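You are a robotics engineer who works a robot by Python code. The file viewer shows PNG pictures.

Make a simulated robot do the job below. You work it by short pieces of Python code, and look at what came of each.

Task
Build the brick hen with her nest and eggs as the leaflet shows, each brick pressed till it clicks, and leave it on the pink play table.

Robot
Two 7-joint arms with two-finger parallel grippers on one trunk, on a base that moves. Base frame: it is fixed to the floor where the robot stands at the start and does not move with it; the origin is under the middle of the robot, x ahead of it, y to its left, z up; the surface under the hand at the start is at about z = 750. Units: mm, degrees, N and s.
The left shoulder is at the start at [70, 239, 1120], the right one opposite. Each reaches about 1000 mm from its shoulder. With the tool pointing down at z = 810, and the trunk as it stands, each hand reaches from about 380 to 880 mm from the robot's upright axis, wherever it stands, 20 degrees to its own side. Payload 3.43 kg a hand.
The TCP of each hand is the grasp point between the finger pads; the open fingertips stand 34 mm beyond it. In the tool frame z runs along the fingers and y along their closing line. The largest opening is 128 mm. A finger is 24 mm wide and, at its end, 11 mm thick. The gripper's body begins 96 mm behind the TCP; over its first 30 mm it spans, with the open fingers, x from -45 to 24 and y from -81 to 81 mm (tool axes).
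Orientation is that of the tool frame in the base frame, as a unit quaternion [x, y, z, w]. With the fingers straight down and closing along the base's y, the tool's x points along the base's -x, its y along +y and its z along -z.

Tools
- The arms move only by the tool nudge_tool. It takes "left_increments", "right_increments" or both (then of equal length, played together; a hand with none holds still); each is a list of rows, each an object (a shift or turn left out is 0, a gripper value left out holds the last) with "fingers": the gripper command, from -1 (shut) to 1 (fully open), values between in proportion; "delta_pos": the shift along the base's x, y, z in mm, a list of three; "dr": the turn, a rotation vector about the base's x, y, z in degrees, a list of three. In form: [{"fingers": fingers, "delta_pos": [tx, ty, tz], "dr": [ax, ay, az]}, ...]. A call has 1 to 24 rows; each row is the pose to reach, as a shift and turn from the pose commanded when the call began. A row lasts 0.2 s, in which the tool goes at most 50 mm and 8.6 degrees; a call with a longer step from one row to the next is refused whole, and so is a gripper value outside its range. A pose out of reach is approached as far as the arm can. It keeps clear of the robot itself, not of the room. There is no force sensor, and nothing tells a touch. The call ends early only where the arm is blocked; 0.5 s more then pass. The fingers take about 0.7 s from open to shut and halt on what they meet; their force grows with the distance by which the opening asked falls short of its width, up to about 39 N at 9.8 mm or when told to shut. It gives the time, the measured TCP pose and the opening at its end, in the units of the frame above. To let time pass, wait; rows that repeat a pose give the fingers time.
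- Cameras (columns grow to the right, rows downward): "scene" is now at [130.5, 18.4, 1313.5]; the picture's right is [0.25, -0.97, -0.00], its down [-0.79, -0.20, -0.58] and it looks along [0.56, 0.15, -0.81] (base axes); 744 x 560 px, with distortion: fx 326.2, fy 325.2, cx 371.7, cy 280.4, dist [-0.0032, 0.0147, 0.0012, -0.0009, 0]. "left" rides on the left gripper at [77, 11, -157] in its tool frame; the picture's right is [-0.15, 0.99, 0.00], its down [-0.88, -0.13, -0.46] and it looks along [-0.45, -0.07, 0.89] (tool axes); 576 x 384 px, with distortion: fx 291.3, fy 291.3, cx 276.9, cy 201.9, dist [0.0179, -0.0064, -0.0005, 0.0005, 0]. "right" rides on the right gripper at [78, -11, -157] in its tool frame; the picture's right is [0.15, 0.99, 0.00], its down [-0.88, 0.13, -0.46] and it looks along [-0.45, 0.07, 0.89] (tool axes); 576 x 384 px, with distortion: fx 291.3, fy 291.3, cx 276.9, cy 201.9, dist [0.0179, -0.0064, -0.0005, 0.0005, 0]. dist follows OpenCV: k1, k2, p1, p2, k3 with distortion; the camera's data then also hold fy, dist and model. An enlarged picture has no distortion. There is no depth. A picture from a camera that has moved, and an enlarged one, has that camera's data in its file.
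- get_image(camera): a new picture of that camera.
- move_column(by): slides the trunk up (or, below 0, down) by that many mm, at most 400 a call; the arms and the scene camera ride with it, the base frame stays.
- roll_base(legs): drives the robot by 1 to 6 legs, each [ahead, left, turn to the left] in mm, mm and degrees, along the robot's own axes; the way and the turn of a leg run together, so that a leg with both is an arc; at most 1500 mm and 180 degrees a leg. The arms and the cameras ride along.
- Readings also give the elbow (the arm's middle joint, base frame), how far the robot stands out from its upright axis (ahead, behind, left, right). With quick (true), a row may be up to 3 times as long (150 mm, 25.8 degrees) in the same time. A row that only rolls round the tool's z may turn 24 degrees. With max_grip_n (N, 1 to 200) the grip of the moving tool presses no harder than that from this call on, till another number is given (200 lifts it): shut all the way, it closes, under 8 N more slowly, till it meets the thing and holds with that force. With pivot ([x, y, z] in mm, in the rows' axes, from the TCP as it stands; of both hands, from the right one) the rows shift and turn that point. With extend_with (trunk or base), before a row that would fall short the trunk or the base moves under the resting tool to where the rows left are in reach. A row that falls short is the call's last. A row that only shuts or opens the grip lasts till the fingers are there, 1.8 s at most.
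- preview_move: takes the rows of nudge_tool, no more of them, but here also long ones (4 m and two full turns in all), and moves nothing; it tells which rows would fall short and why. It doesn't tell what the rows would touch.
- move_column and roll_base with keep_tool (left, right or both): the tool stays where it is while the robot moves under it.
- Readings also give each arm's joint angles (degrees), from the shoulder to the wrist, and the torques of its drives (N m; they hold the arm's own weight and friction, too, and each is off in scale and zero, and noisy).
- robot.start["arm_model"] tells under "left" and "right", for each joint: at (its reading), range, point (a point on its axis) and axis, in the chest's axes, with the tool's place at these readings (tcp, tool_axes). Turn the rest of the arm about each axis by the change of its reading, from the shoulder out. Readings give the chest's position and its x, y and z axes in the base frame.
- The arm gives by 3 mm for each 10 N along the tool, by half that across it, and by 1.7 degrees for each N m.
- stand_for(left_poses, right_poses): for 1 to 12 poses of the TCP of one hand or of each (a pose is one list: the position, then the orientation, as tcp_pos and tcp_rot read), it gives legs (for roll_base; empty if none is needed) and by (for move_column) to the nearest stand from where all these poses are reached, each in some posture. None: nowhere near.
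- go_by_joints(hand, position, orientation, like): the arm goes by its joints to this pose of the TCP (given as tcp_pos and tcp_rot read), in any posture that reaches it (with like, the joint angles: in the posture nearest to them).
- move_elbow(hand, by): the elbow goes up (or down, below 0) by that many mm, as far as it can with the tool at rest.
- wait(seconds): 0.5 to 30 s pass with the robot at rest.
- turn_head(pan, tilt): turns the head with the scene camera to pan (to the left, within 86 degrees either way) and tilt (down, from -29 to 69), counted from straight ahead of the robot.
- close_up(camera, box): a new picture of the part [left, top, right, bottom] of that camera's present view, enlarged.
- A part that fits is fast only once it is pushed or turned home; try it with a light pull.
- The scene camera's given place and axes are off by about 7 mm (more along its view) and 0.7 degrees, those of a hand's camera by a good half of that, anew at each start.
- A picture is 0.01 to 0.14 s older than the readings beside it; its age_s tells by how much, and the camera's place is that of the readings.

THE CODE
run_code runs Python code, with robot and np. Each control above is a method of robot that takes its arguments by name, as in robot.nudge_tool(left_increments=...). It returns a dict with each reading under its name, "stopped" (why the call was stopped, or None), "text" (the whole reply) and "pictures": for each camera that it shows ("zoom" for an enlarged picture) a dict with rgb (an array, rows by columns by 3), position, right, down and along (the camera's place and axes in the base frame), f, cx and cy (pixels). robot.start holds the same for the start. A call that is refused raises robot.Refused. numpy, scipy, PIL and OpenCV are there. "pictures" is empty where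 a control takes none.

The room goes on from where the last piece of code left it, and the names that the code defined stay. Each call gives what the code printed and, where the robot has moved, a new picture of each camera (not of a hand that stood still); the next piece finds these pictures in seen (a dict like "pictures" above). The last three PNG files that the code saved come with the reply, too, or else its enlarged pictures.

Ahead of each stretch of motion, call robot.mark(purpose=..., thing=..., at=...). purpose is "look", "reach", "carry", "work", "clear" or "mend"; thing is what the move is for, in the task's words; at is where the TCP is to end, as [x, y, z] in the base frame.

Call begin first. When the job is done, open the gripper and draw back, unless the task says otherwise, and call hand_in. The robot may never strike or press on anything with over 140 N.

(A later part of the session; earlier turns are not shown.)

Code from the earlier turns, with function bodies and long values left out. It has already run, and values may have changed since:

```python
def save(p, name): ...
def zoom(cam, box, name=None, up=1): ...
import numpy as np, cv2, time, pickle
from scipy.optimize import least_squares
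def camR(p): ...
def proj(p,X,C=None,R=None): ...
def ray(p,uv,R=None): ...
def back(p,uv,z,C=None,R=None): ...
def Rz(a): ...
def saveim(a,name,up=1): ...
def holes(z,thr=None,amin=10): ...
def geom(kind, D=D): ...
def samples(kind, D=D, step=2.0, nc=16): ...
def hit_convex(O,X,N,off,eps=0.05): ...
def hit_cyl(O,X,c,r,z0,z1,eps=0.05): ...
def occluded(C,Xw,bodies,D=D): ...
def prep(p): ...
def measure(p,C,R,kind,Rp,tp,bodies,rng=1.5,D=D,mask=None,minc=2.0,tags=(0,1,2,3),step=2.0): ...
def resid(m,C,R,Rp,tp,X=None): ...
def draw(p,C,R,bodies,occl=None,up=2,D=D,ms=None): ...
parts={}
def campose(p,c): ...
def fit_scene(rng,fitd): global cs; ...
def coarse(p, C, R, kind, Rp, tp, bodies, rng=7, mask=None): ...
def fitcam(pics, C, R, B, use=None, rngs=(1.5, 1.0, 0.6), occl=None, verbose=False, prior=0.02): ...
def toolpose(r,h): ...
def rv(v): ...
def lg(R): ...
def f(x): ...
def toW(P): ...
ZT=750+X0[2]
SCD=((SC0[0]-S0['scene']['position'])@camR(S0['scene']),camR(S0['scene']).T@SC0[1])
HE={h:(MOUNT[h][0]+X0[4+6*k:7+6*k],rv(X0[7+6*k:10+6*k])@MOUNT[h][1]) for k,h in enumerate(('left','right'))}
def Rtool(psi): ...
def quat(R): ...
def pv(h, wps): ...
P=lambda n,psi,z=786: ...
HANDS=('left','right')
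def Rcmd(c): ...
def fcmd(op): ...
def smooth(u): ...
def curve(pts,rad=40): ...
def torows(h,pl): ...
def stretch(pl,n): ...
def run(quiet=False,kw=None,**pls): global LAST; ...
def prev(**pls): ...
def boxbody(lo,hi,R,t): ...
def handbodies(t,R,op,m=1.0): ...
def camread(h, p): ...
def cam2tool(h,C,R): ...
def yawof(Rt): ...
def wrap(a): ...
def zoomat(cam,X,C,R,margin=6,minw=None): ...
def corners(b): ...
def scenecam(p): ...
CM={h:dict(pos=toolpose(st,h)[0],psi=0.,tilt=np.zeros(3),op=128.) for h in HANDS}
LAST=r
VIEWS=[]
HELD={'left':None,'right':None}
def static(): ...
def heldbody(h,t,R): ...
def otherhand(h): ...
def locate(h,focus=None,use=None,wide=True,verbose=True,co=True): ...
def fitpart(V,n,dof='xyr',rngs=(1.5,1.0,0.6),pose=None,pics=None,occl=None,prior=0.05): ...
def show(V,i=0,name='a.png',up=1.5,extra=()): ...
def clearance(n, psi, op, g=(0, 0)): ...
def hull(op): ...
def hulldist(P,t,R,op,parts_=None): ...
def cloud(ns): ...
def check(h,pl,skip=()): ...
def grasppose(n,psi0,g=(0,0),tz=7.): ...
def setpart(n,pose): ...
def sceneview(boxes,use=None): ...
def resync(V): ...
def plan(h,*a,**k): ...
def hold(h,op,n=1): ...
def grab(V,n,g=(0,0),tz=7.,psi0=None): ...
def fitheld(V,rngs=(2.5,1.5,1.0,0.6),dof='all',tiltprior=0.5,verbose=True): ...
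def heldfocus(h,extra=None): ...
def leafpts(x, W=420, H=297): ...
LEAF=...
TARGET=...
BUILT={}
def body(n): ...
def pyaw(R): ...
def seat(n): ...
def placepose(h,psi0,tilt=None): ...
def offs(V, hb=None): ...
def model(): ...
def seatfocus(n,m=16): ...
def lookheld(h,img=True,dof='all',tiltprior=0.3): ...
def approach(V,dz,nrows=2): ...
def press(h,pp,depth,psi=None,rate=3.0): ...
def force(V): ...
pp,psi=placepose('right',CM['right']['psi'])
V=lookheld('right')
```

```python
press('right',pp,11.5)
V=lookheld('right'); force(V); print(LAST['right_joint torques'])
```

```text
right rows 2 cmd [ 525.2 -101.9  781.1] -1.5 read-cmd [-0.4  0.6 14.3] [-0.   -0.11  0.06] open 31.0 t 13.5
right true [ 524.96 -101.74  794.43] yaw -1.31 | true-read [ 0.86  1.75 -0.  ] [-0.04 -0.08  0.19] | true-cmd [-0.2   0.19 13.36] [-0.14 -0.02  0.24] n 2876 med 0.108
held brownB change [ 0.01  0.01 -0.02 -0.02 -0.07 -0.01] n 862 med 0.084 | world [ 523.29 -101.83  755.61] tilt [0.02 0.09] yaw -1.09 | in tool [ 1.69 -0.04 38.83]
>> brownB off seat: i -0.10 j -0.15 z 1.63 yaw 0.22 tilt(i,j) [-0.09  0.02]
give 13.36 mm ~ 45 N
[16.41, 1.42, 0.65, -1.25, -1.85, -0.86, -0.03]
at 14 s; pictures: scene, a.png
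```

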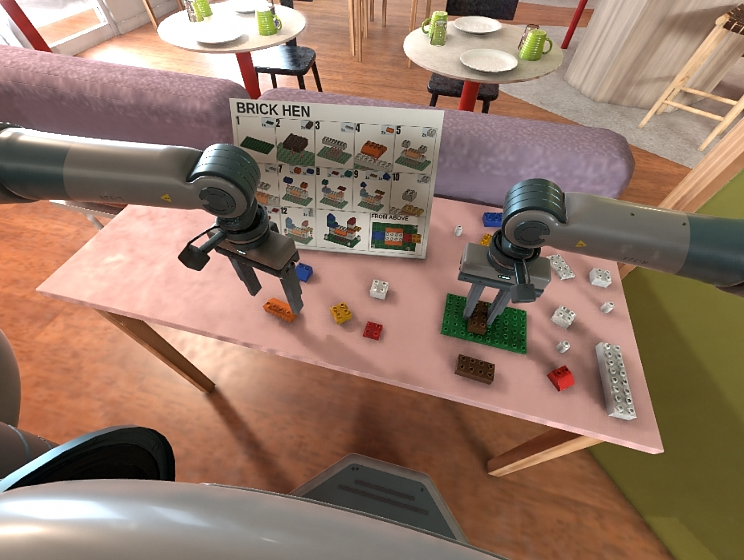

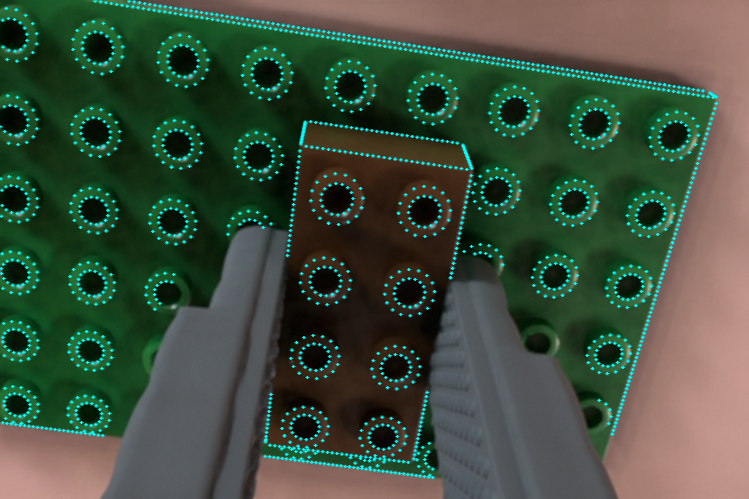

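```python
press('right',pp,16.0)
V=lookheld('right'); force(V); print(LAST['right_joint torques'])
```

```text
right rows 2 cmd [ 525.2 -101.9  776.6] -1.5 read-cmd [-0.4  0.6 18.8] [-0.   -0.11  0.06] open 31.0 t 14.1
right true [ 524.96 -101.72  794.44] yaw -1.31 | true-read [ 0.86  1.77 -0.09] [-0.05 -0.07  0.19] | true-cmd [-0.2   0.21 17.87] [-0.16 -0.01  0.23] n 2872 med 0.107
held brownB change [-0.   -0.03  0.01 -0.04  0.02 -0.01] n 862 med 0.086 | world [ 523.28 -101.86  755.63] tilt [0.05 0.14] yaw -1.1 | in tool [ 1.69 -0.07 38.81]
>> brownB off seat: i -0.08 j -0.16 z 1.65 yaw 0.21 tilt(i,j) [-0.15  0.05]
give 17.87 mm ~ 60 N
[11.61, 1.54, -2.55, -2.16, -2.33, -1.14, -0.06]
at 14 s; pictures: scene, a.png
```

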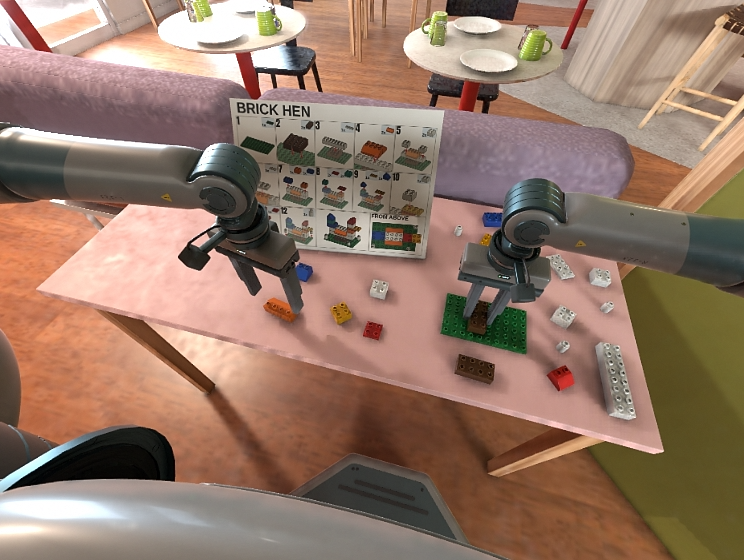

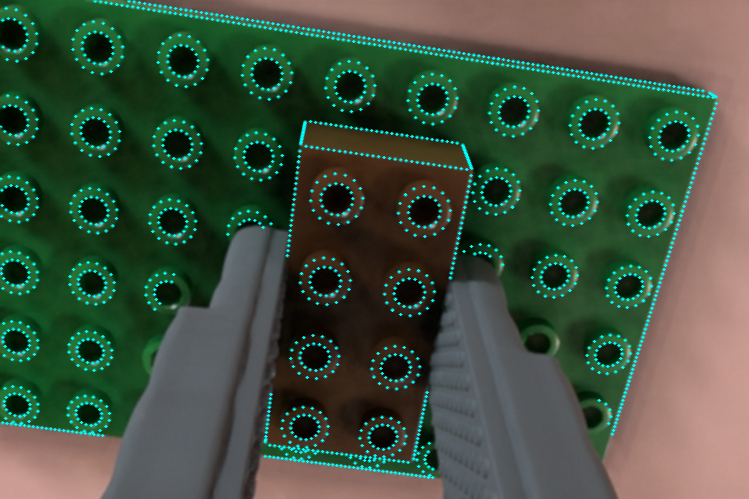

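```python
VS=sceneview([[425,280,549,373],[440,300,650,440],[250,240,410,360]])
hb=heldbody('right',V['t'],V['Rt'])
z=zoom('scene',[455,300,511,342])
saveim(z['rgb'],'a.png',1.6)
im=draw(z,VS['C'],VS['R'],VS['B']+[hb],up=2)
for sy in (1,-1):
    for sx in (1,-1):
        u=proj(z,V['t']+V['Rt']@[sx*11.4,sy*15.7,34],VS['C'],VS['R'])[0]*2+.5
        cv2.circle(im,(int(u[0]),int(u[1])),4,(255,0,0),-1)
saveim(im,'b.png',0.8)
```

```text
scene [0.8 0.2 0.3] [-0.02  0.08 -0.01]
at 14 s; pictures: a.png, b.png
```

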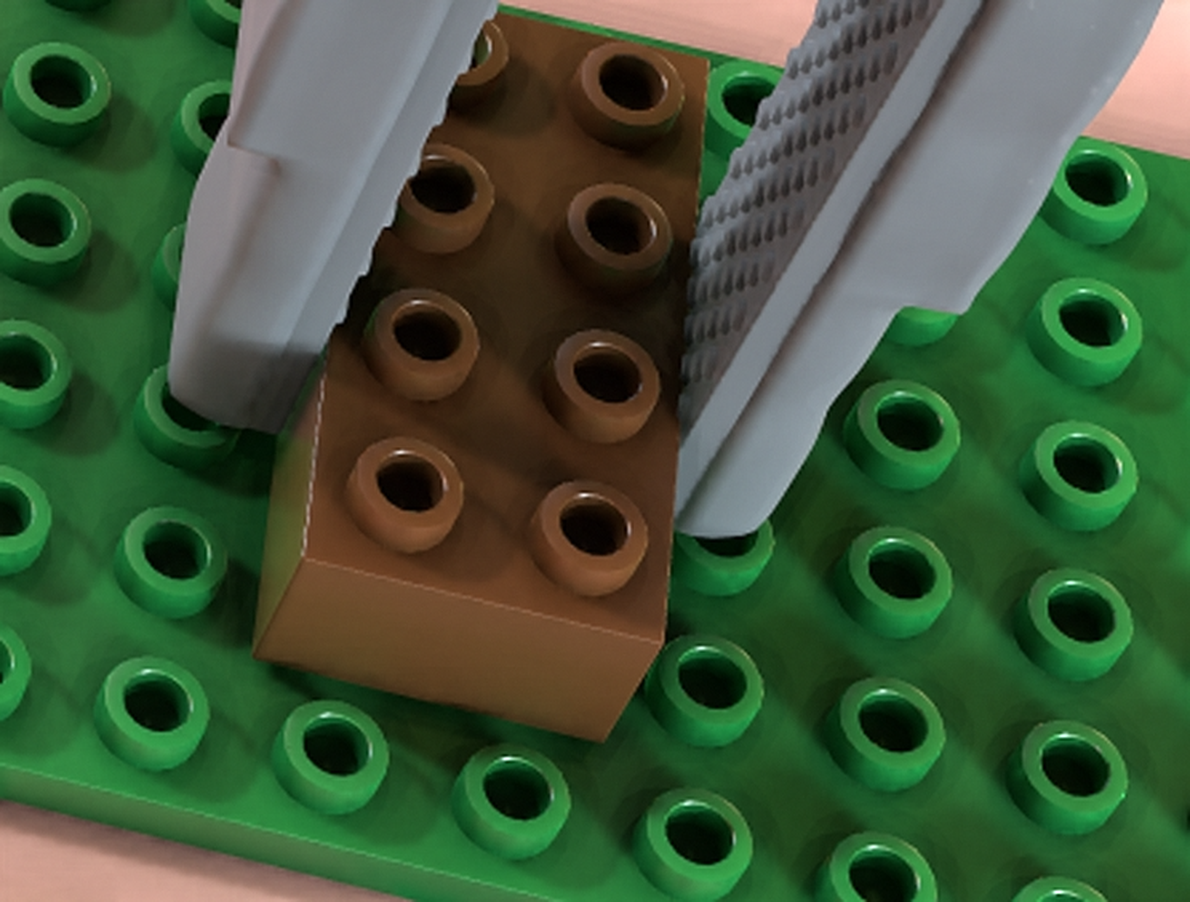

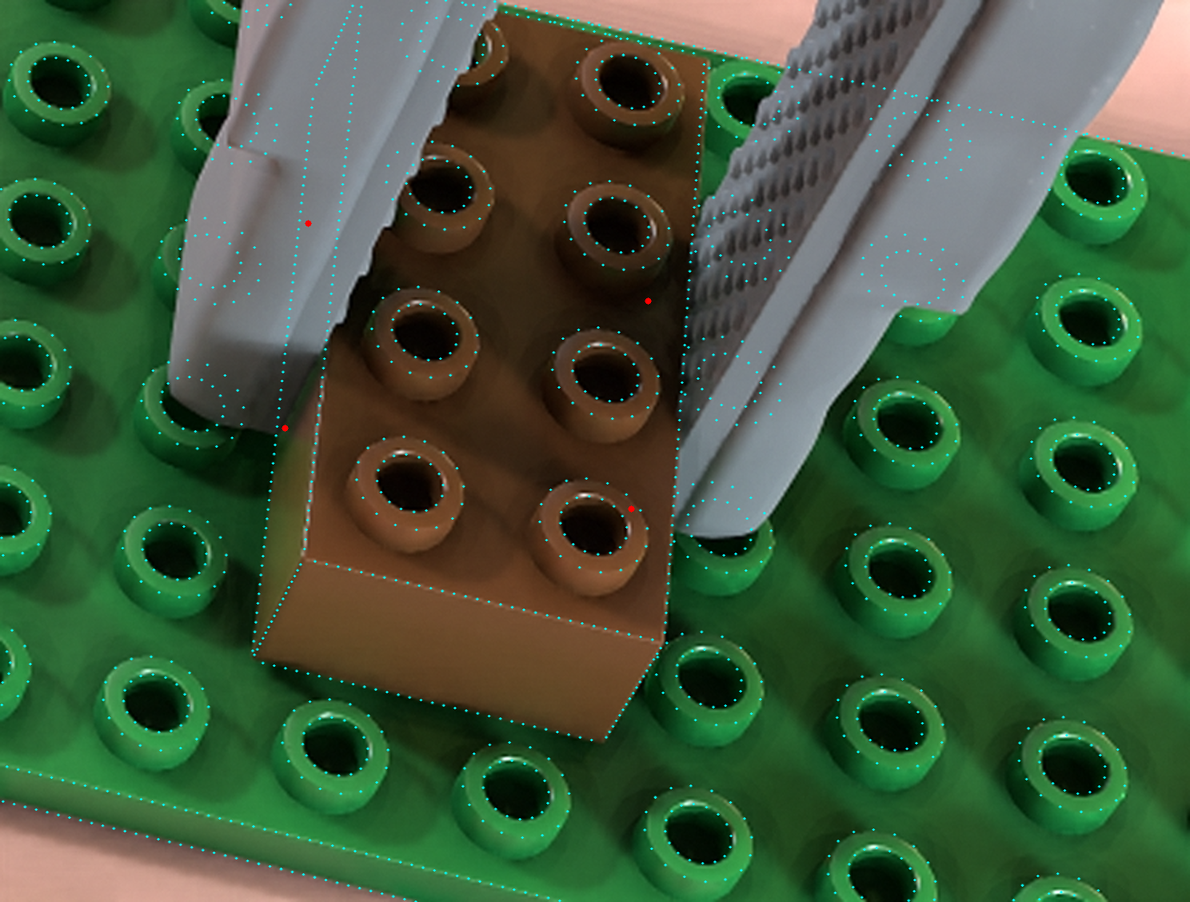

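```python
h='right'; c=dict(CM[h]); z0=V['t'][2]
hb0=heldbody(h,V['t'],V['Rt'])
robot.mark(purpose='mend',thing='brown brick of the nest',at=(pp+[0,0,5]).tolist())
P=lambda z,op: dict(c,pos=np.r_[c['pos'][:2],z],op=op)
run(right=[P(z0-8,0),P(z0,0),P(z0,38),P(z0+5,38),P(z0+5,38),P(z0+5,0)])
HELD[h]['t']=HELD[h]['t']+[0,0,5]
V=lookheld(h); force(V)
```

```text
right rows 6 cmd [ 525.2 -101.9  799.4] -1.5 read-cmd [-0.9 -1.5  1.4] [0.   0.   0.06] open 30.8 t 16.1
right true [ 524.89 -101.69  800.6 ] yaw -1.33 | true-read [ 0.11  0.46 -0.04] [-0.11 -0.2   0.16] | true-cmd [-0.27  0.24  1.16] [-0.13  0.01  0.21] n 2938 med 0.109
held brownB change [ 0.09 -0.01 -1.12 -0.07 -0.06  0.03] n 862 med 0.086 | world [ 523.29 -101.85  755.66] tilt [0.01 0.19] yaw -1.09 | in tool [ 1.59 -0.09 44.94]
>> brownB off seat: i -0.09 j -0.15 z 1.69 yaw 0.22 tilt(i,j) [-0.19  0.01]
give 1.16 mm ~ 4 N
at 16 s; pictures: scene, right, a.png
```

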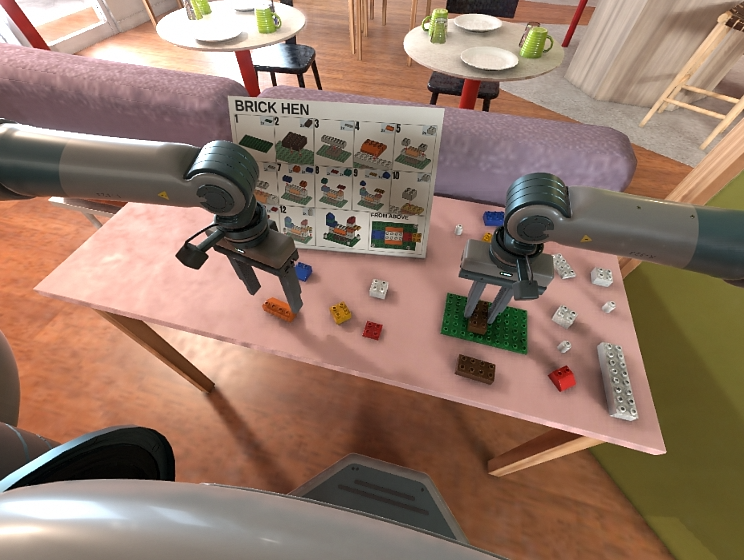

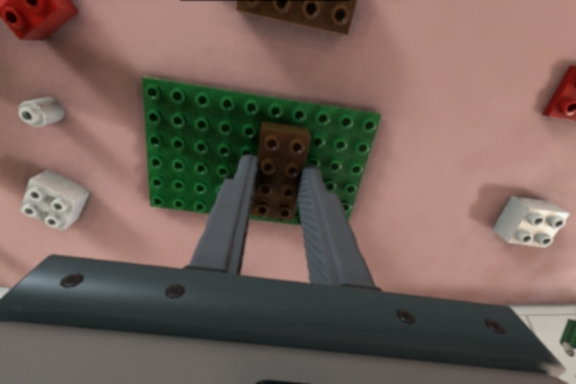

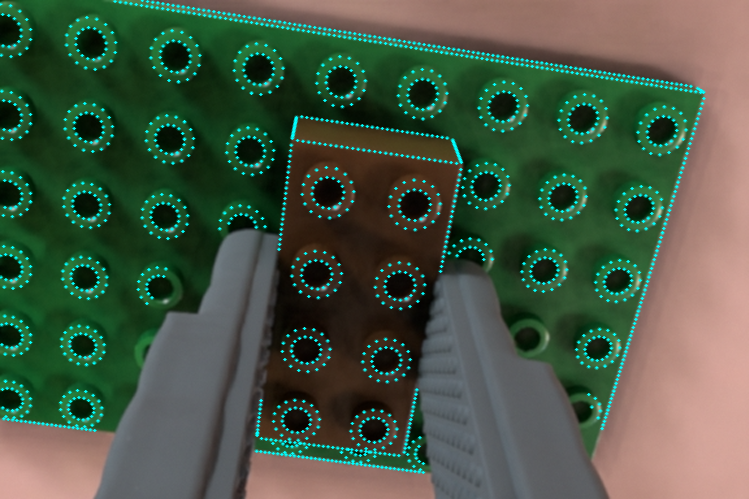

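```python
resync(V); pp,psi=placepose('right',CM['right']['psi'])
robot.mark(purpose='work',thing='brown brick of the nest',at=pp.tolist())
press('right',pp,15.0,rate=4.5)
V=lookheld('right'); force(V); print(LAST['right_joint torques'])
```

```text
right rows 4 cmd [ 525.  -101.9  783.9] -1.3 read-cmd [-0.1 -0.4 14.7] [-0.11  0.   -0.16] open 30.8 t 17.2
right true [ 524.94 -101.67  799.25] yaw -1.33 | true-read [ 0.9  -0.8   0.34] [-0.08 -0.3   0.14] | true-cmd [-0.09  0.22 15.33] [-0.19  0.08  0.01] n 2950 med 0.111
held brownB change [ 0.03 -0.01 -0.01  0.09 -0.15  0.01] n 862 med 0.088 | world [ 523.35 -101.87  754.3 ] tilt [-0.07  0.17] yaw -1.08 | in tool [ 1.53 -0.08 44.95]
>> brownB off seat: i -0.07 j -0.09 z 0.32 yaw 0.23 tilt(i,j) [-0.16 -0.07]
give 15.33 mm ~ 51 N
[14.7, 1.59, -0.99, -1.19, -2.01, -0.91, -0.02]
at 17 s; pictures: scene, a.png
```

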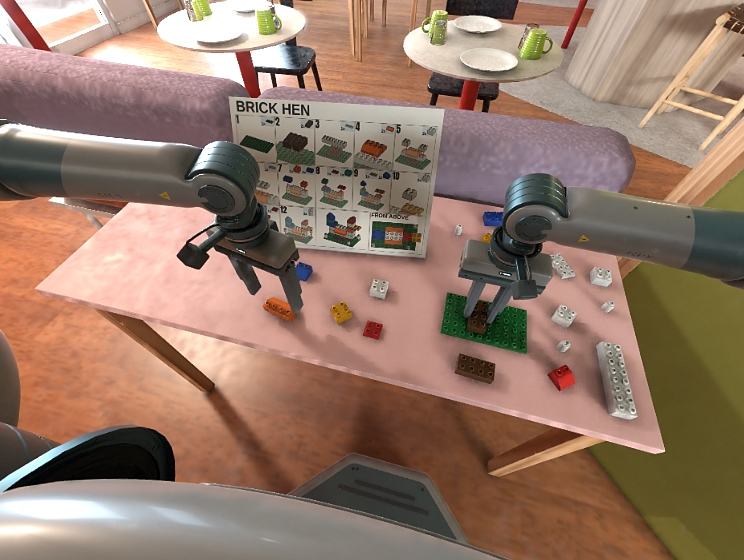

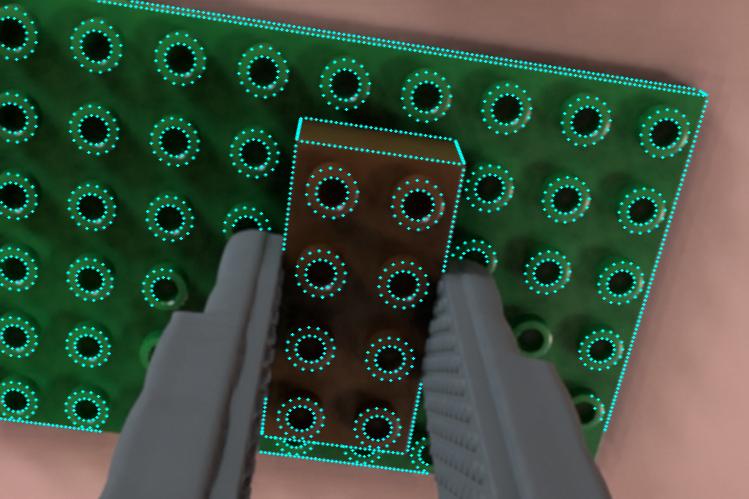

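```python
press('right',pp,19.0,rate=4.5)
V=lookheld('right'); force(V); print(LAST['right_joint torques'])
z=zoom('scene',[455,300,511,342]); saveim(z['rgb'],'a.png',1.2)
```

```text
right rows 1 cmd [ 525.  -101.9  779.9] -1.3 read-cmd [ 0.2  0.1 15.7] [-0.   -0.23 -0.04] open 30.6 t 17.8
right true [ 525.18 -101.7   795.52] yaw -1.27 | true-read [-0.04 -0.27 -0.43] [-0.13 -0.2   0.27] | true-cmd [ 0.16  0.19 15.61] [-0.19 -0.3   0.06] n 2991 med 0.106
held brownB change [-0.49  0.04  3.76  0.07  0.28 -0.03] n 862 med 0.088 | world [ 523.35 -101.85  754.32] tilt [-0.16  0.09] yaw -1.06 | in tool [ 2.05 -0.06 41.19]
>> brownB off seat: i -0.09 j -0.09 z 0.34 yaw 0.25 tilt(i,j) [-0.08 -0.16]
give 15.61 mm ~ 52 N
[13.4, 1.7, -1.87, -1.23, -1.3, -0.89, 0.09]
at 18 s; pictures: scene, right, a.png
```

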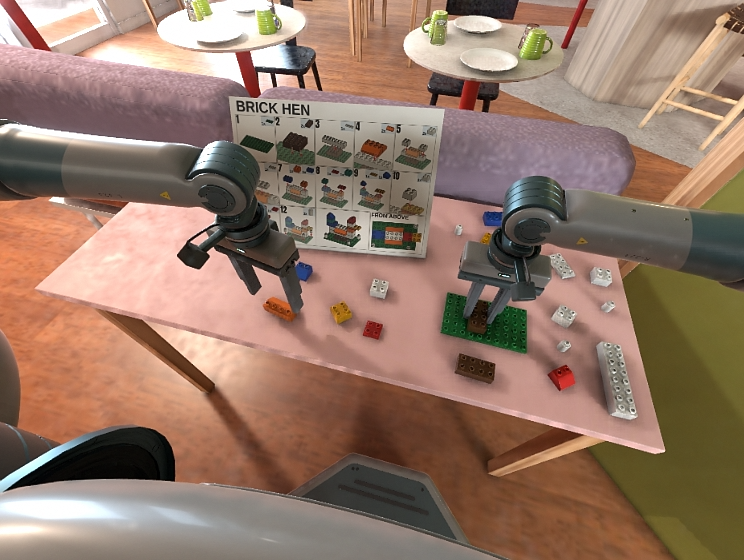

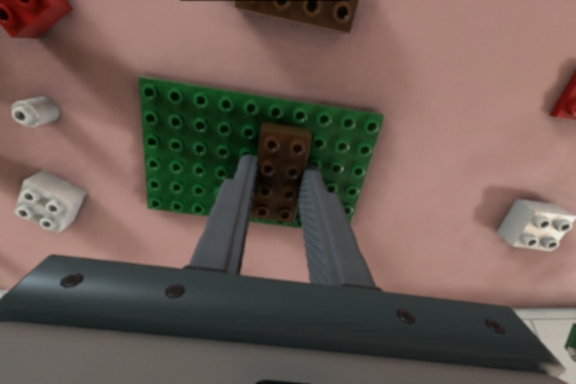

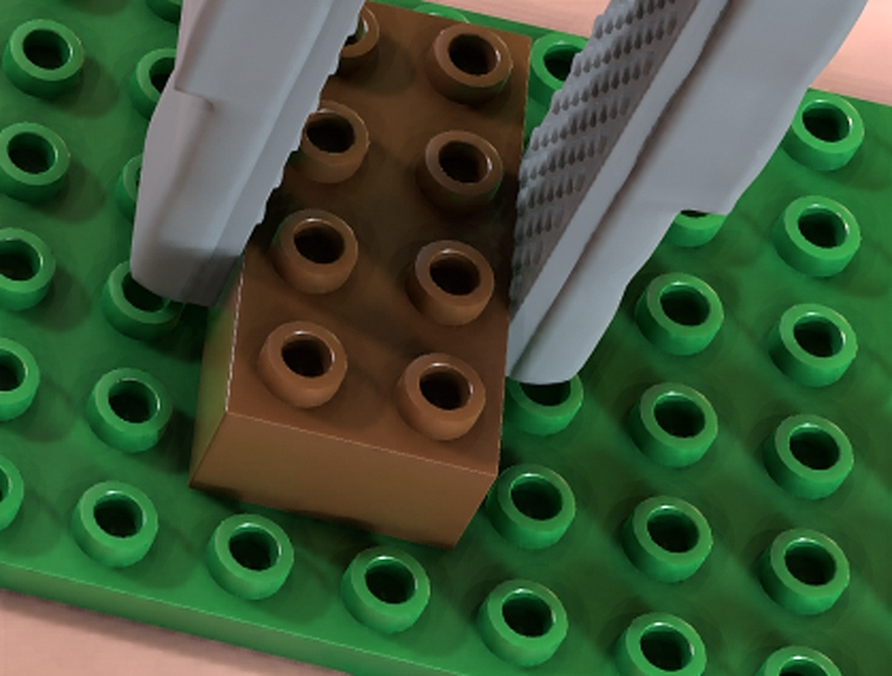

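```python
lib9=r'''
def sceneloc(F,use=None,margin=4):
    """scene close-up round the points F, camera located against the model"""
    t0=LAST.get('pictures',{}).get('scene') or robot.get_image(camera='scene')['pictures']['scene']
    C,R=scenecam(t0); ns=static(); B=[body(n) for n in ns]
    p=zoomat('scene',F,C,R,margin=margin,minw=70); pw=zoomat('scene',np.vstack([F,corners(body('green'))]),C,R,margin=10)
    C,R=scenecam(p); O=list(B)
    for h in HANDS:
        VV=[v for v in VIEWS if v['h']==h][-1]
        t,Rt=(VV['t'],VV['Rt']) if np.allclose(VV['cmd']['pos'],CM[h]['pos'],atol=3) else toolpose(LAST,h)
        O+=handbodies(t,Rt,LAST[h+'_opening'],2)
        if HELD[h]:
            k,r,q=heldbody(h,t,Rt); O+=[boxbody([-k[1]*8-1,-k[2]*8-1,-1],[k[1]*8+1,k[2]*8+1,geom(k)['h']+5],r,q)]
    C1,R1,M=fitcam([p,pw],C,R,B,use=[ns.index(n) for n in (use or model())],rngs=(2.5,1.5,1,0.6),occl=O,prior=0.3)
    return dict(pics=[p,pw],C=C1,R=R1,ns=ns,B=B,O=O,nf=2)
def jointfit(Vs,n,pose,rngs=(1.0,0.6),quiet=False,tp_=0.1):
    k=parts[n]['kind']; R0,t0=pose; x=np.zeros(6); pw=np.array([.05,.05,.05,tp_,tp_,.05])
    un=lambda x:(rv(x[3:])@R0,t0+x[:3])
    for rng in rngs:
        M=[]
        for V in Vs:
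            O=[b for b,m in zip(V['B'],V['ns']) if m!=n]+[b for b in V['O'] if b[0][0]=='cvx' and np.linalg.norm(b[2]-t0)>8]
            for p in V['pics'][:V.get('nf',1)]:
                m=measure(p,V['C'],V['R'],k,*un(x),O+[(k,)+un(x)],rng=rng,step=1.0)
                if m and len(m['idx']): M.append((m,V['C'],V['R']))
        s=least_squares(lambda x:np.concatenate([resid(m,C,R,*un(x)) for m,C,R in M]+[x*pw]),x,loss='cauchy',f_scale=max(.12,rng/5)); x=s.x
    Rp,tp=un(x); pos,yaw,sym=seat(n); Rg=body('green')[1]; d=(tp-pos)@Rg; dy=(pyaw(Rp)-yaw+sym/2)%sym-sym/2; tl=np.degrees(Rp[:,2]@Rg)[:2]
    if not quiet: print('== %s joint: i %.2f j %.2f z %.2f yaw %.2f tilt(i,j) %s n %s med %.3f'%(n,*d,dy,tl.round(2),[len(m['idx']) for m,_,_ in M],np.median(abs(s.fun))))
    return (Rp,tp),d,dy,tl
'''
open('lib9.py','w').write(lib9); exec(lib9)
hb=heldbody('right',V['t'],V['Rt'])
VS=sceneloc(corners(hb))
jointfit([V,VS],'brownB',hb[1:]); jointfit([VS],'brownB',hb[1:]); jointfit([V],'brownB',hb[1:])
saveim(draw(VS['pics'][0],VS['C'],VS['R'],VS['B']+[hb],up=1),'a.png')
```

```text
== brownB joint: i -0.14 j -0.06 z 0.23 yaw 0.22 tilt(i,j) [ 0.06 -0.08] n [431, 429, 396, 396] med 0.093
== brownB joint: i 0.77 j 1.98 z -2.78 yaw 0.11 tilt(i,j) [-0.51 -0.21] n [342, 342] med 0.075
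== brownB joint: i -0.09 j -0.09 z 0.36 yaw 0.25 tilt(i,j) [-0.07 -0.16] n [430, 428] med 0.089
at 18 s; pictures: a.png
```

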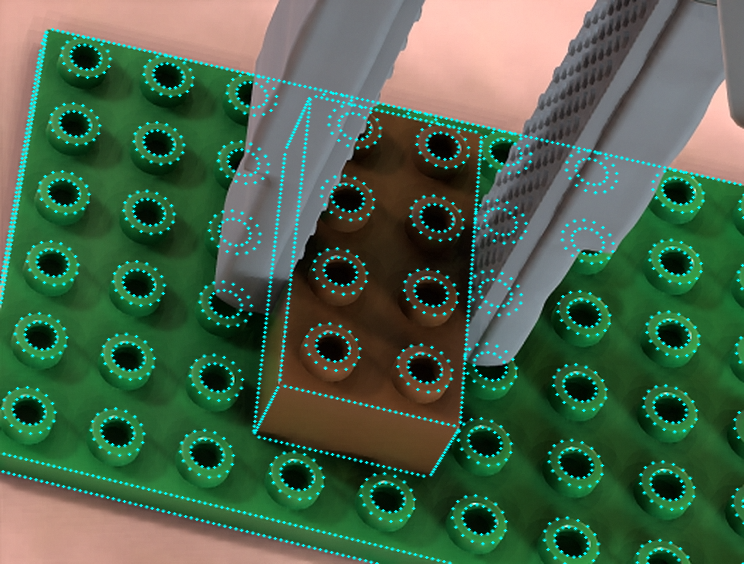

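```python
# the touch on the studs showed my heights 2.4 mm low: shift map and mounts
hb=heldbody('right',V['t'],V['Rt'])
ZT+=2.4; LEAF=LEAF+[0,0,2.4]
for h in HANDS: HE[h]=(HE[h][0]-[0,0,2.4],HE[h][1])
Rs=camR(seen['scene']); SCD=(SCD[0]+Rs.T@[0,0,2.4],SCD[1])
def setbuilt(n,Rp):
    i,j,z,yaw,sym=TARGET[n]; d=wrap(pyaw(Rp)-pyaw(body('green')[1])-yaw)
    yaw=yaw+(sym*np.round(d/sym) if sym>1 else 0)
    BUILT[n]=(Rz(yaw),np.array([(i-4.5)*16,(j-2.5)*16,z]))
setbuilt('brownB',hb[1]); HELD['right']=None
h='right'; c=dict(CM[h]); z0=V['t'][2]; top=seat('brownB')[0]+[0,0,23.2+34]
xy=c['pos'][:2]; xy2=top[:2]
P=lambda xy,z,op: dict(c,pos=np.r_[xy,z],op=op)
robot.mark(purpose='work',thing='brown brick of the nest',at=top.tolist())
run(right=[P(xy,z0-7,0),P(xy,z0,0),P(xy,z0,40),P(xy,z0+11,40),P(xy2,top[2]+5,40),P(xy2,top[2]+5,0)]+[P(xy2,top[2]-d,0) for d in (1,7,13,19,23)])
V=locate('right',[corners(body('brownB')),seatfocus('brownB')],use=['green']); V['nf']=2; force(V)
VS=sceneloc(corners(body('brownB')),use=['green'])
jointfit([V,VS],'brownB',body('brownB')[1:]); jointfit([V],'brownB',body('brownB')[1:]); print('tip over studs',V['t'][2]-top[2])
show(V,1,'a.png',1.2)
```

```text
right rows 11 cmd [ 523.4 -101.9  790.6] -1.3 read-cmd [ 1.3 -1.6 22.9] [-0.23 -0.23 -0.04] open 0.0 t 21.0
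right true [ 522.55 -104.17  813.28] yaw -1.45 | true-read [-1.55 -0.49  0.06] [-0.11 -0.82  0.01] | true-cmd [-0.88 -2.23 22.71] [-0.33 -1.06 -0.12] n 2591 med 0.226
give 22.71 mm ~ 76 N
== brownB joint: i -0.25 j -0.49 z 1.02 yaw 0.40 tilt(i,j) [0.33 0.23] n [114, 114, 206, 229] med 0.143
== brownB joint: i 0.85 j -0.06 z -0.32 yaw -0.19 tilt(i,j) [-1.18 -0.12] n [145, 139] med 0.089
tip over studs -0.29484677989989905
at 21 s; pictures: scene, right, a.png
```

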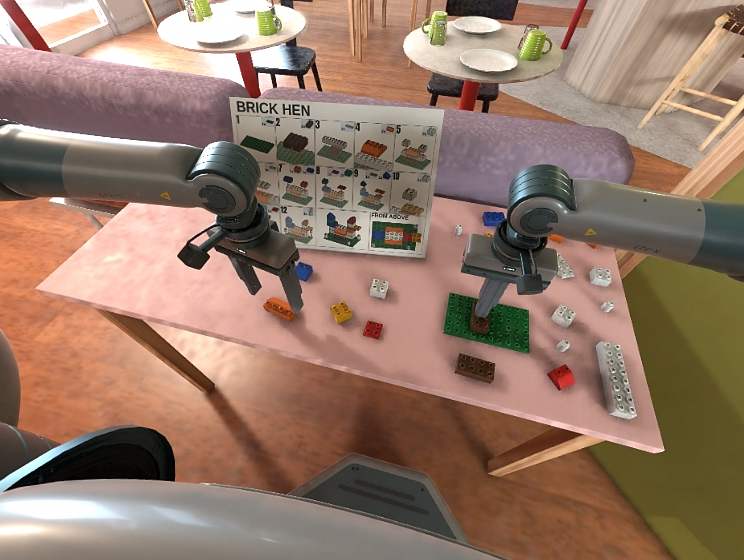

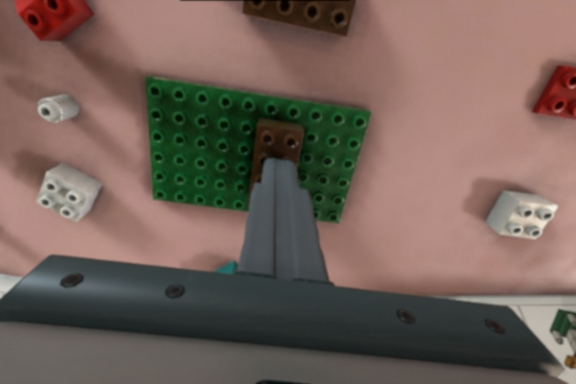

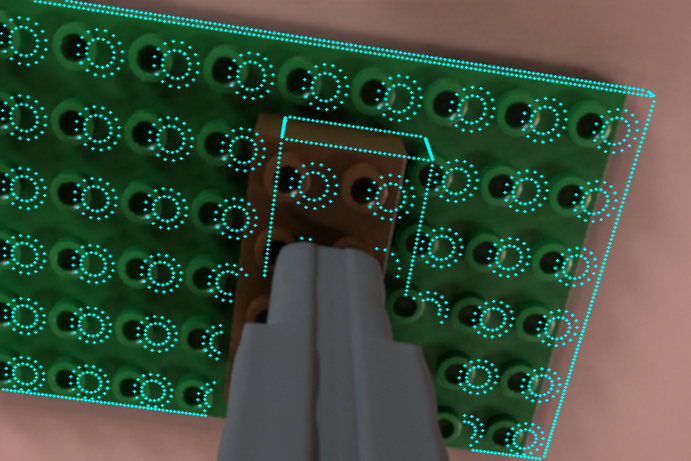

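```python
lib10=r'''
def refind(n,V,rng=10,pic=-1,verbose=True):
    """coarse + fine planar refit of a loose part (or the plate) in a located view"""
    b=body(n); p=V['pics'][pic]
    O=[x for x,m in zip(V['B'],V['ns']) if m!=n and m not in BUILT]+[x for x in V['O'] if x[0][0]=='cvx']+[b]+([body(m) for m in BUILT] if n=='green' else [])
    r=coarse(p,V['C'],V['R'],*b,O,rng=rng); c=b[2]+[0,0,geom(b[0])['h']]
    if r is not None:
        new=back(p,proj(p,c,V['C'],V['R'])[0]+r[0],c[2],V['C'],V['R'])[0]
    else: new=c
    old=parts[n]['x'].copy(); parts[n]['x'][:2]=new[:2]
    O=[x for x,m in zip(V['B'],V['ns']) if m!=n and m not in BUILT]+[x for x in V['O'] if x[0][0]=='cvx']+[body(m) for m in BUILT]
    pose,dv,q=fitpart(V,n,rngs=(2.5,1.5,1.0,0.6),occl=O); setpart(n,pose)
    if parts[n]['kind'][0]=='round': parts[n]['x'][2]=0
    V['B']=[body(m) for m in V['ns']]
    if verbose: print('refind',n,(parts[n]['x']-old).round(2),q,None if r is None else round(r[1],2))
'''
open('lib10.py','w').write(lib10); exec(lib10)
VS=sceneview([[440,290,650,440],[250,240,410,360],[425,280,549,373]],use=[n for n in static() if n not in model()])
refind('green',VS,7.5)
V=locate('right',[corners(body('brownB')),seatfocus('brownB')],use=['green']); V['nf']=2; force(V)
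VS=sceneloc(corners(body('brownB')),use=['green'])
jointfit([V,VS],'brownB',body('brownB')[1:]); print('tip over studs',V['t'][2]-top[2])
show(V,1,'a.png',1.2)
```

```text
scene [-0.2 -0.1 -0.2] [-0.   -0.02 -0.  ]
refind green [ 1.09 -4.78 -0.  ] (4453, 0.09) 2.41
right true [ 524.46 -103.23  813.56] yaw -1.46 | true-read [0.35 0.45 0.34] [-0.18 -0.15 -0.  ] | true-cmd [ 1.02 -1.29 22.99] [-0.41 -0.39 -0.13] n 4038 med 0.107
give 22.99 mm ~ 77 N
== brownB joint: i -0.08 j -0.05 z 0.34 yaw 0.08 tilt(i,j) [-0.07 -0.14] n [214, 212, 280, 280] med 0.094
tip over studs -0.013654445781867253
at 21 s; pictures: a.png
```

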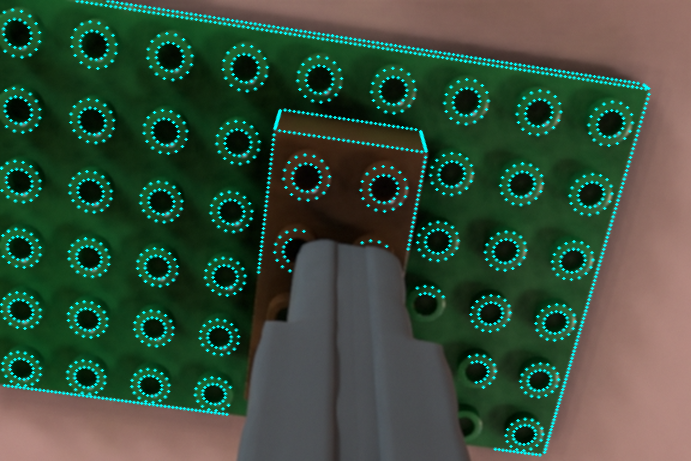

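```python
lib11=r'''
def hoverz(n): 
    return ZT+geom(parts[n]['kind'])['h']+4+10+34
def lookpick(h,n,img=True):
    V=locate(h,[corners(body(n))]); 
    pose,dv,q=fitpart(V,n); print(n,dv[[0,1,5]].round(2),q)
    V['ok']=q[0]>100 and q[1]<0.2 and np.abs(dv[:2]).max()<1.5
    if V['ok']:
        setpart(n,pose)
        if parts[n]['kind'][0]=='round': parts[n]['x'][2]=0
    else: print('NOT WHERE EXPECTED')
    if img: show(V,0,'a.png',1.0)
    return V
'''
open('lib11.py','w').write(lib11); exec(lib11)
h='right'; c=CM[h]['pos']
gp,psi=grasppose('brownA',-4,(0,0),8); hv=np.r_[gp[:2],hoverz('brownA')]
pl=plan(h,[c+[0,0,23+28],hv+[0,0,22],hv],psi,op=80,rad=18,turn=(35,15),opn=(30,20))
check(h,pl)
robot.mark(purpose='reach',thing='second brown brick of the nest',at=gp.tolist())
run(right=pl)
V=lookpick(h,'brownA')
```

```text
right: rows 7 leaflet 158 parts 0.0 (row 1) | every row is in reach
right rows 7 cmd [ 417.6 -103.9  817.2] -3.8 read-cmd [-1.1 -1.2  1.1] [0.12 0.11 0.32] open 80.1 t 22.8
right true [ 417.69 -104.45  817.79] yaw -3.5 | true-read [-0.04 -0.77 -0.18] [0.07 0.11 0.05] | true-cmd [ 0.08 -0.59  0.62] [0.05 0.3  0.26] n 1530 med 0.164
brownA [-0.02 -0.01  0.01] (1070, 0.077)
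at 23 s; pictures: scene, right, a.png
```

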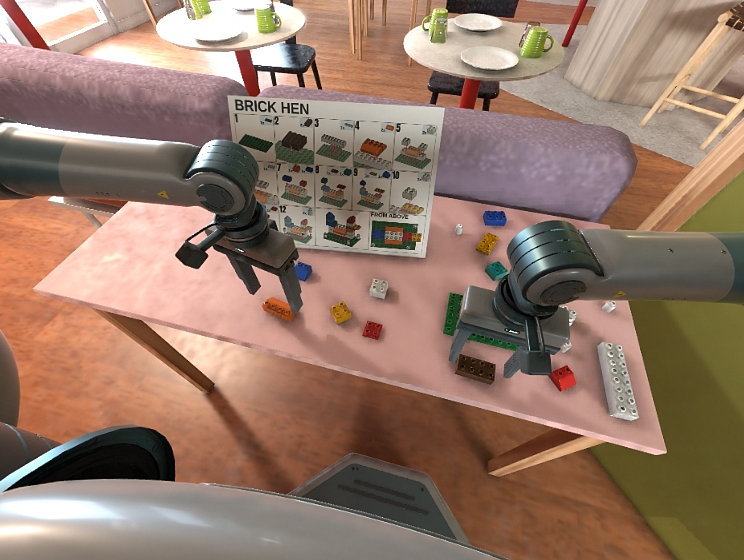

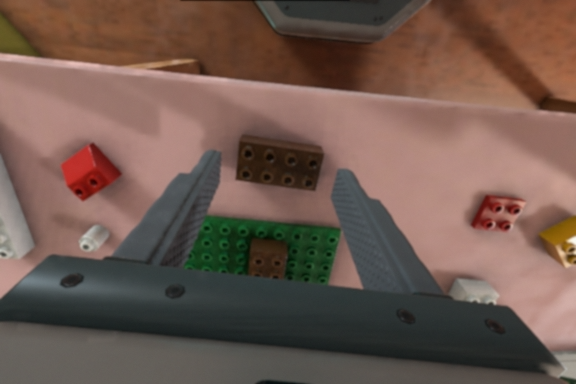

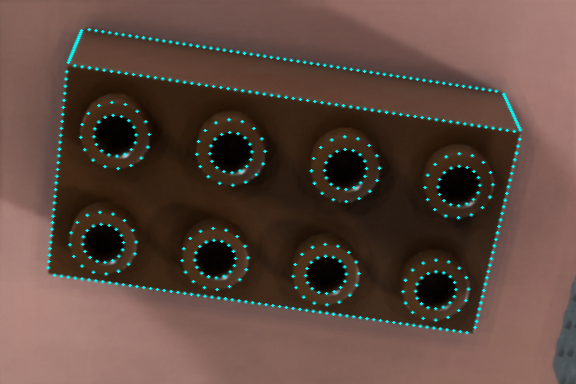

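```python
def carry(h,psi0,dz=10,side=(0,0),lift=None,via=(),tilt=None,turn=(30,25),dry=False,rad=25,w=8.2):
    n=HELD[h]['n']; c=CM[h]['pos']; pp,psi=placepose(h,psi0,tilt); Rg=body('green')[1]; o=Rg@np.r_[side,0]
    top=max(body(m)[2][2]+geom(parts[m]['kind'])['h']+4 for m in model())
    safe=max(top,ZT+24)+18+HELD[h]['t'][2] if lift is None else lift
    wps=[np.r_[c[:2],max(safe,c[2]+40)] if lift is None else np.r_[c[:2],lift]]+list(via)+[np.r_[(pp+o)[:2],max(safe,pp[2]+dz+22)],pp+o+[0,0,dz]]
    pl=plan(h,wps,psi,rad=rad,turn=turn,tilt=tilt,w=w); check(h,pl)
    if dry: return pl
    robot.mark(purpose='carry',thing=WORD[n],at=pp.tolist()); run(**{h:pl})
WORD=dict(brownA='second brown brick of the nest',long='long white brick of the body',wingL='orange wing slope',wingR='second orange wing slope',whiteL='white 2x2 brick at the tail end',whiteM='white 2x2 brick at the head end',wplate='white plate of the back',orange='orange neck brick',blue='blue tail brick',red3='red 2x3 plate',teal='teal tail brick',yplate='yellow beak plate',bslope='blue tail slope',whiteR='white head brick',red2='red 2x2 plate of the comb',rslope='red comb slope',eggA='white egg',eggB='white egg',eggC='white egg')
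grab(V,'brownA',(0,0),9.0)
V=locate(h,[heldfocus(h)]); hb=fitheld(V); resync(V)
pl=carry(h,-91,dz=11,side=(4,0),dry=True); show(V,0,'a.png',1.0,[hb])
```

```text
right rows 5 cmd [ 417.6 -103.9  793. ] -3.7 read-cmd [-1.5 -0.8 -0.8] [-0.11  0.23 -0.15] open 62.4 t 25.2
right true [ 417.5  -104.31  792.62] yaw -3.78 | true-read [ 0.31 -0.42  1.5 ] [0.74 1.14 0.19] | true-cmd [-0.1  -0.44 -0.36] [ 0.66  1.51 -0.02] n 263 med 0.162
held brownA change [ 1.14 -0.12  1.19  0.07 -0.16  0.07] n 482 med 0.038 | world [ 417.53 -103.92  750.83] tilt [ 1.35 -0.73] yaw -93.71 | in tool [-1.140e+00 -2.000e-02  4.177e+01]
right: rows 14 leaflet 187 parts 6.1 (row 14) held [43, 48, 43, 33, 24, 19, 18, 18, 18, 18, 18, 16, 6, 4] | every row is in reach
at 25 s; pictures: scene, right, a.png
```

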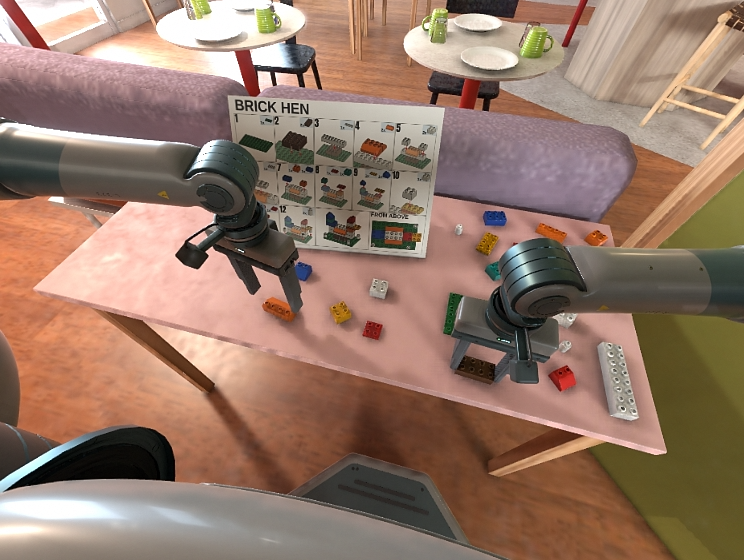

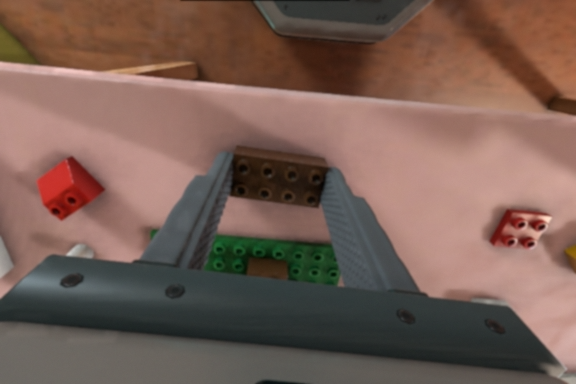

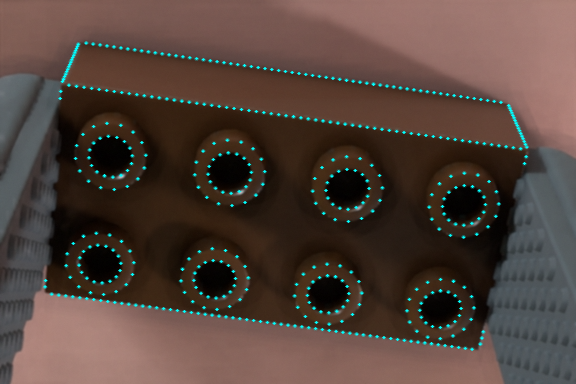

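```python
lib12=r'''
def fitcam(pics,C,R,B,use=None,rngs=(1.5,1.0,0.6),occl=None,verbose=False,prior=0.02,ref=None,pw=(0.3,3.0)):
    C0,R0=ref if ref is not None else (C,R)
    for rng in rngs:
        M=[]
        for p in pics:
            for i,b in enumerate(B):
                if b[0][0]=='cvx' or (use is not None and i not in use): continue
                m=measure(p,C,R,*b,occl or B,rng=rng)
                if m and len(m['idx'])>8: m['b']=b; M.append(m)
        def un(x): return C+x[:3],rv(x[3:])@R
        def f(x):
            c,r=un(x); pr=np.r_[(c-C0)*pw[0],lg(r@R0.T)*pw[1]]/10
            return np.concatenate([resid(m,c,r,m['b'][1],m['b'][2]) for m in M]+[np.tile(pr,100)])
        s=least_squares(f,np.zeros(6),loss='cauchy',f_scale=max(.12,rng/5),max_nfev=15)
        C,R=un(s.x)
    return C,R,M
'''
open('lib12.py','w').write(lib12); exec(lib12)
src=open('lib5.py').read()
src=src[src.index('def locate'):src.index('def fitpart')].replace("C,R=camread(h,pics[0]); tr,Rr=cam2tool(h,C,R)","C,R=camread(h,pics[0]); tr,Rr=cam2tool(h,C,R); ref=(C,R)").replace("prior=0.1)","ref=ref)")
src=src.replace("res=np.concatenate([resid(m,C,R,m['b'][1],m['b'][2]) for m in M])","res=np.concatenate([resid(m,C,R,m['b'][1],m['b'][2]) for m in M]+[[0]])")
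open('lib5b.py','w').write(src); exec(src)
carry(h,-91,dz=11,side=(4,0))
V=lookheld(h)
```

```text
right: rows 14 leaflet 187 parts 6.1 (row 14) held [43, 48, 43, 33, 24, 19, 18, 18, 18, 18, 18, 16, 6, 4] | every row is in reach
right rows 14 cmd [ 523.8 -141.6  809.2] -91.4 read-cmd [-0.7 -1.2 -1. ] [ 0.08 -0.08 -0.24] open 62.4 t 28.5
right true [ 522.09 -141.5   807.79] yaw -91.72 | true-read [ 0.75  1.31 -0.11] [-0.14  0.05  0.07] | true-cmd [-1.67  0.08 -1.36] [-0.03 -0.08 -0.34] n 2113 med 0.279
held brownA change [-0.01  0.09  0.37  0.23 -0.13  0.01] n 957 med 0.06 | world [ 522.1  -142.53  766.39] tilt [-0.28 -0.04] yaw 178.36 | in tool [-1.01e+00 -2.00e-02  4.14e+01]
>> brownA off seat: i 3.85 j -1.61 z 10.01 yaw -0.33 tilt(i,j) [ 0.04 -0.28]
at 29 s; pictures: scene, right, a.png
```

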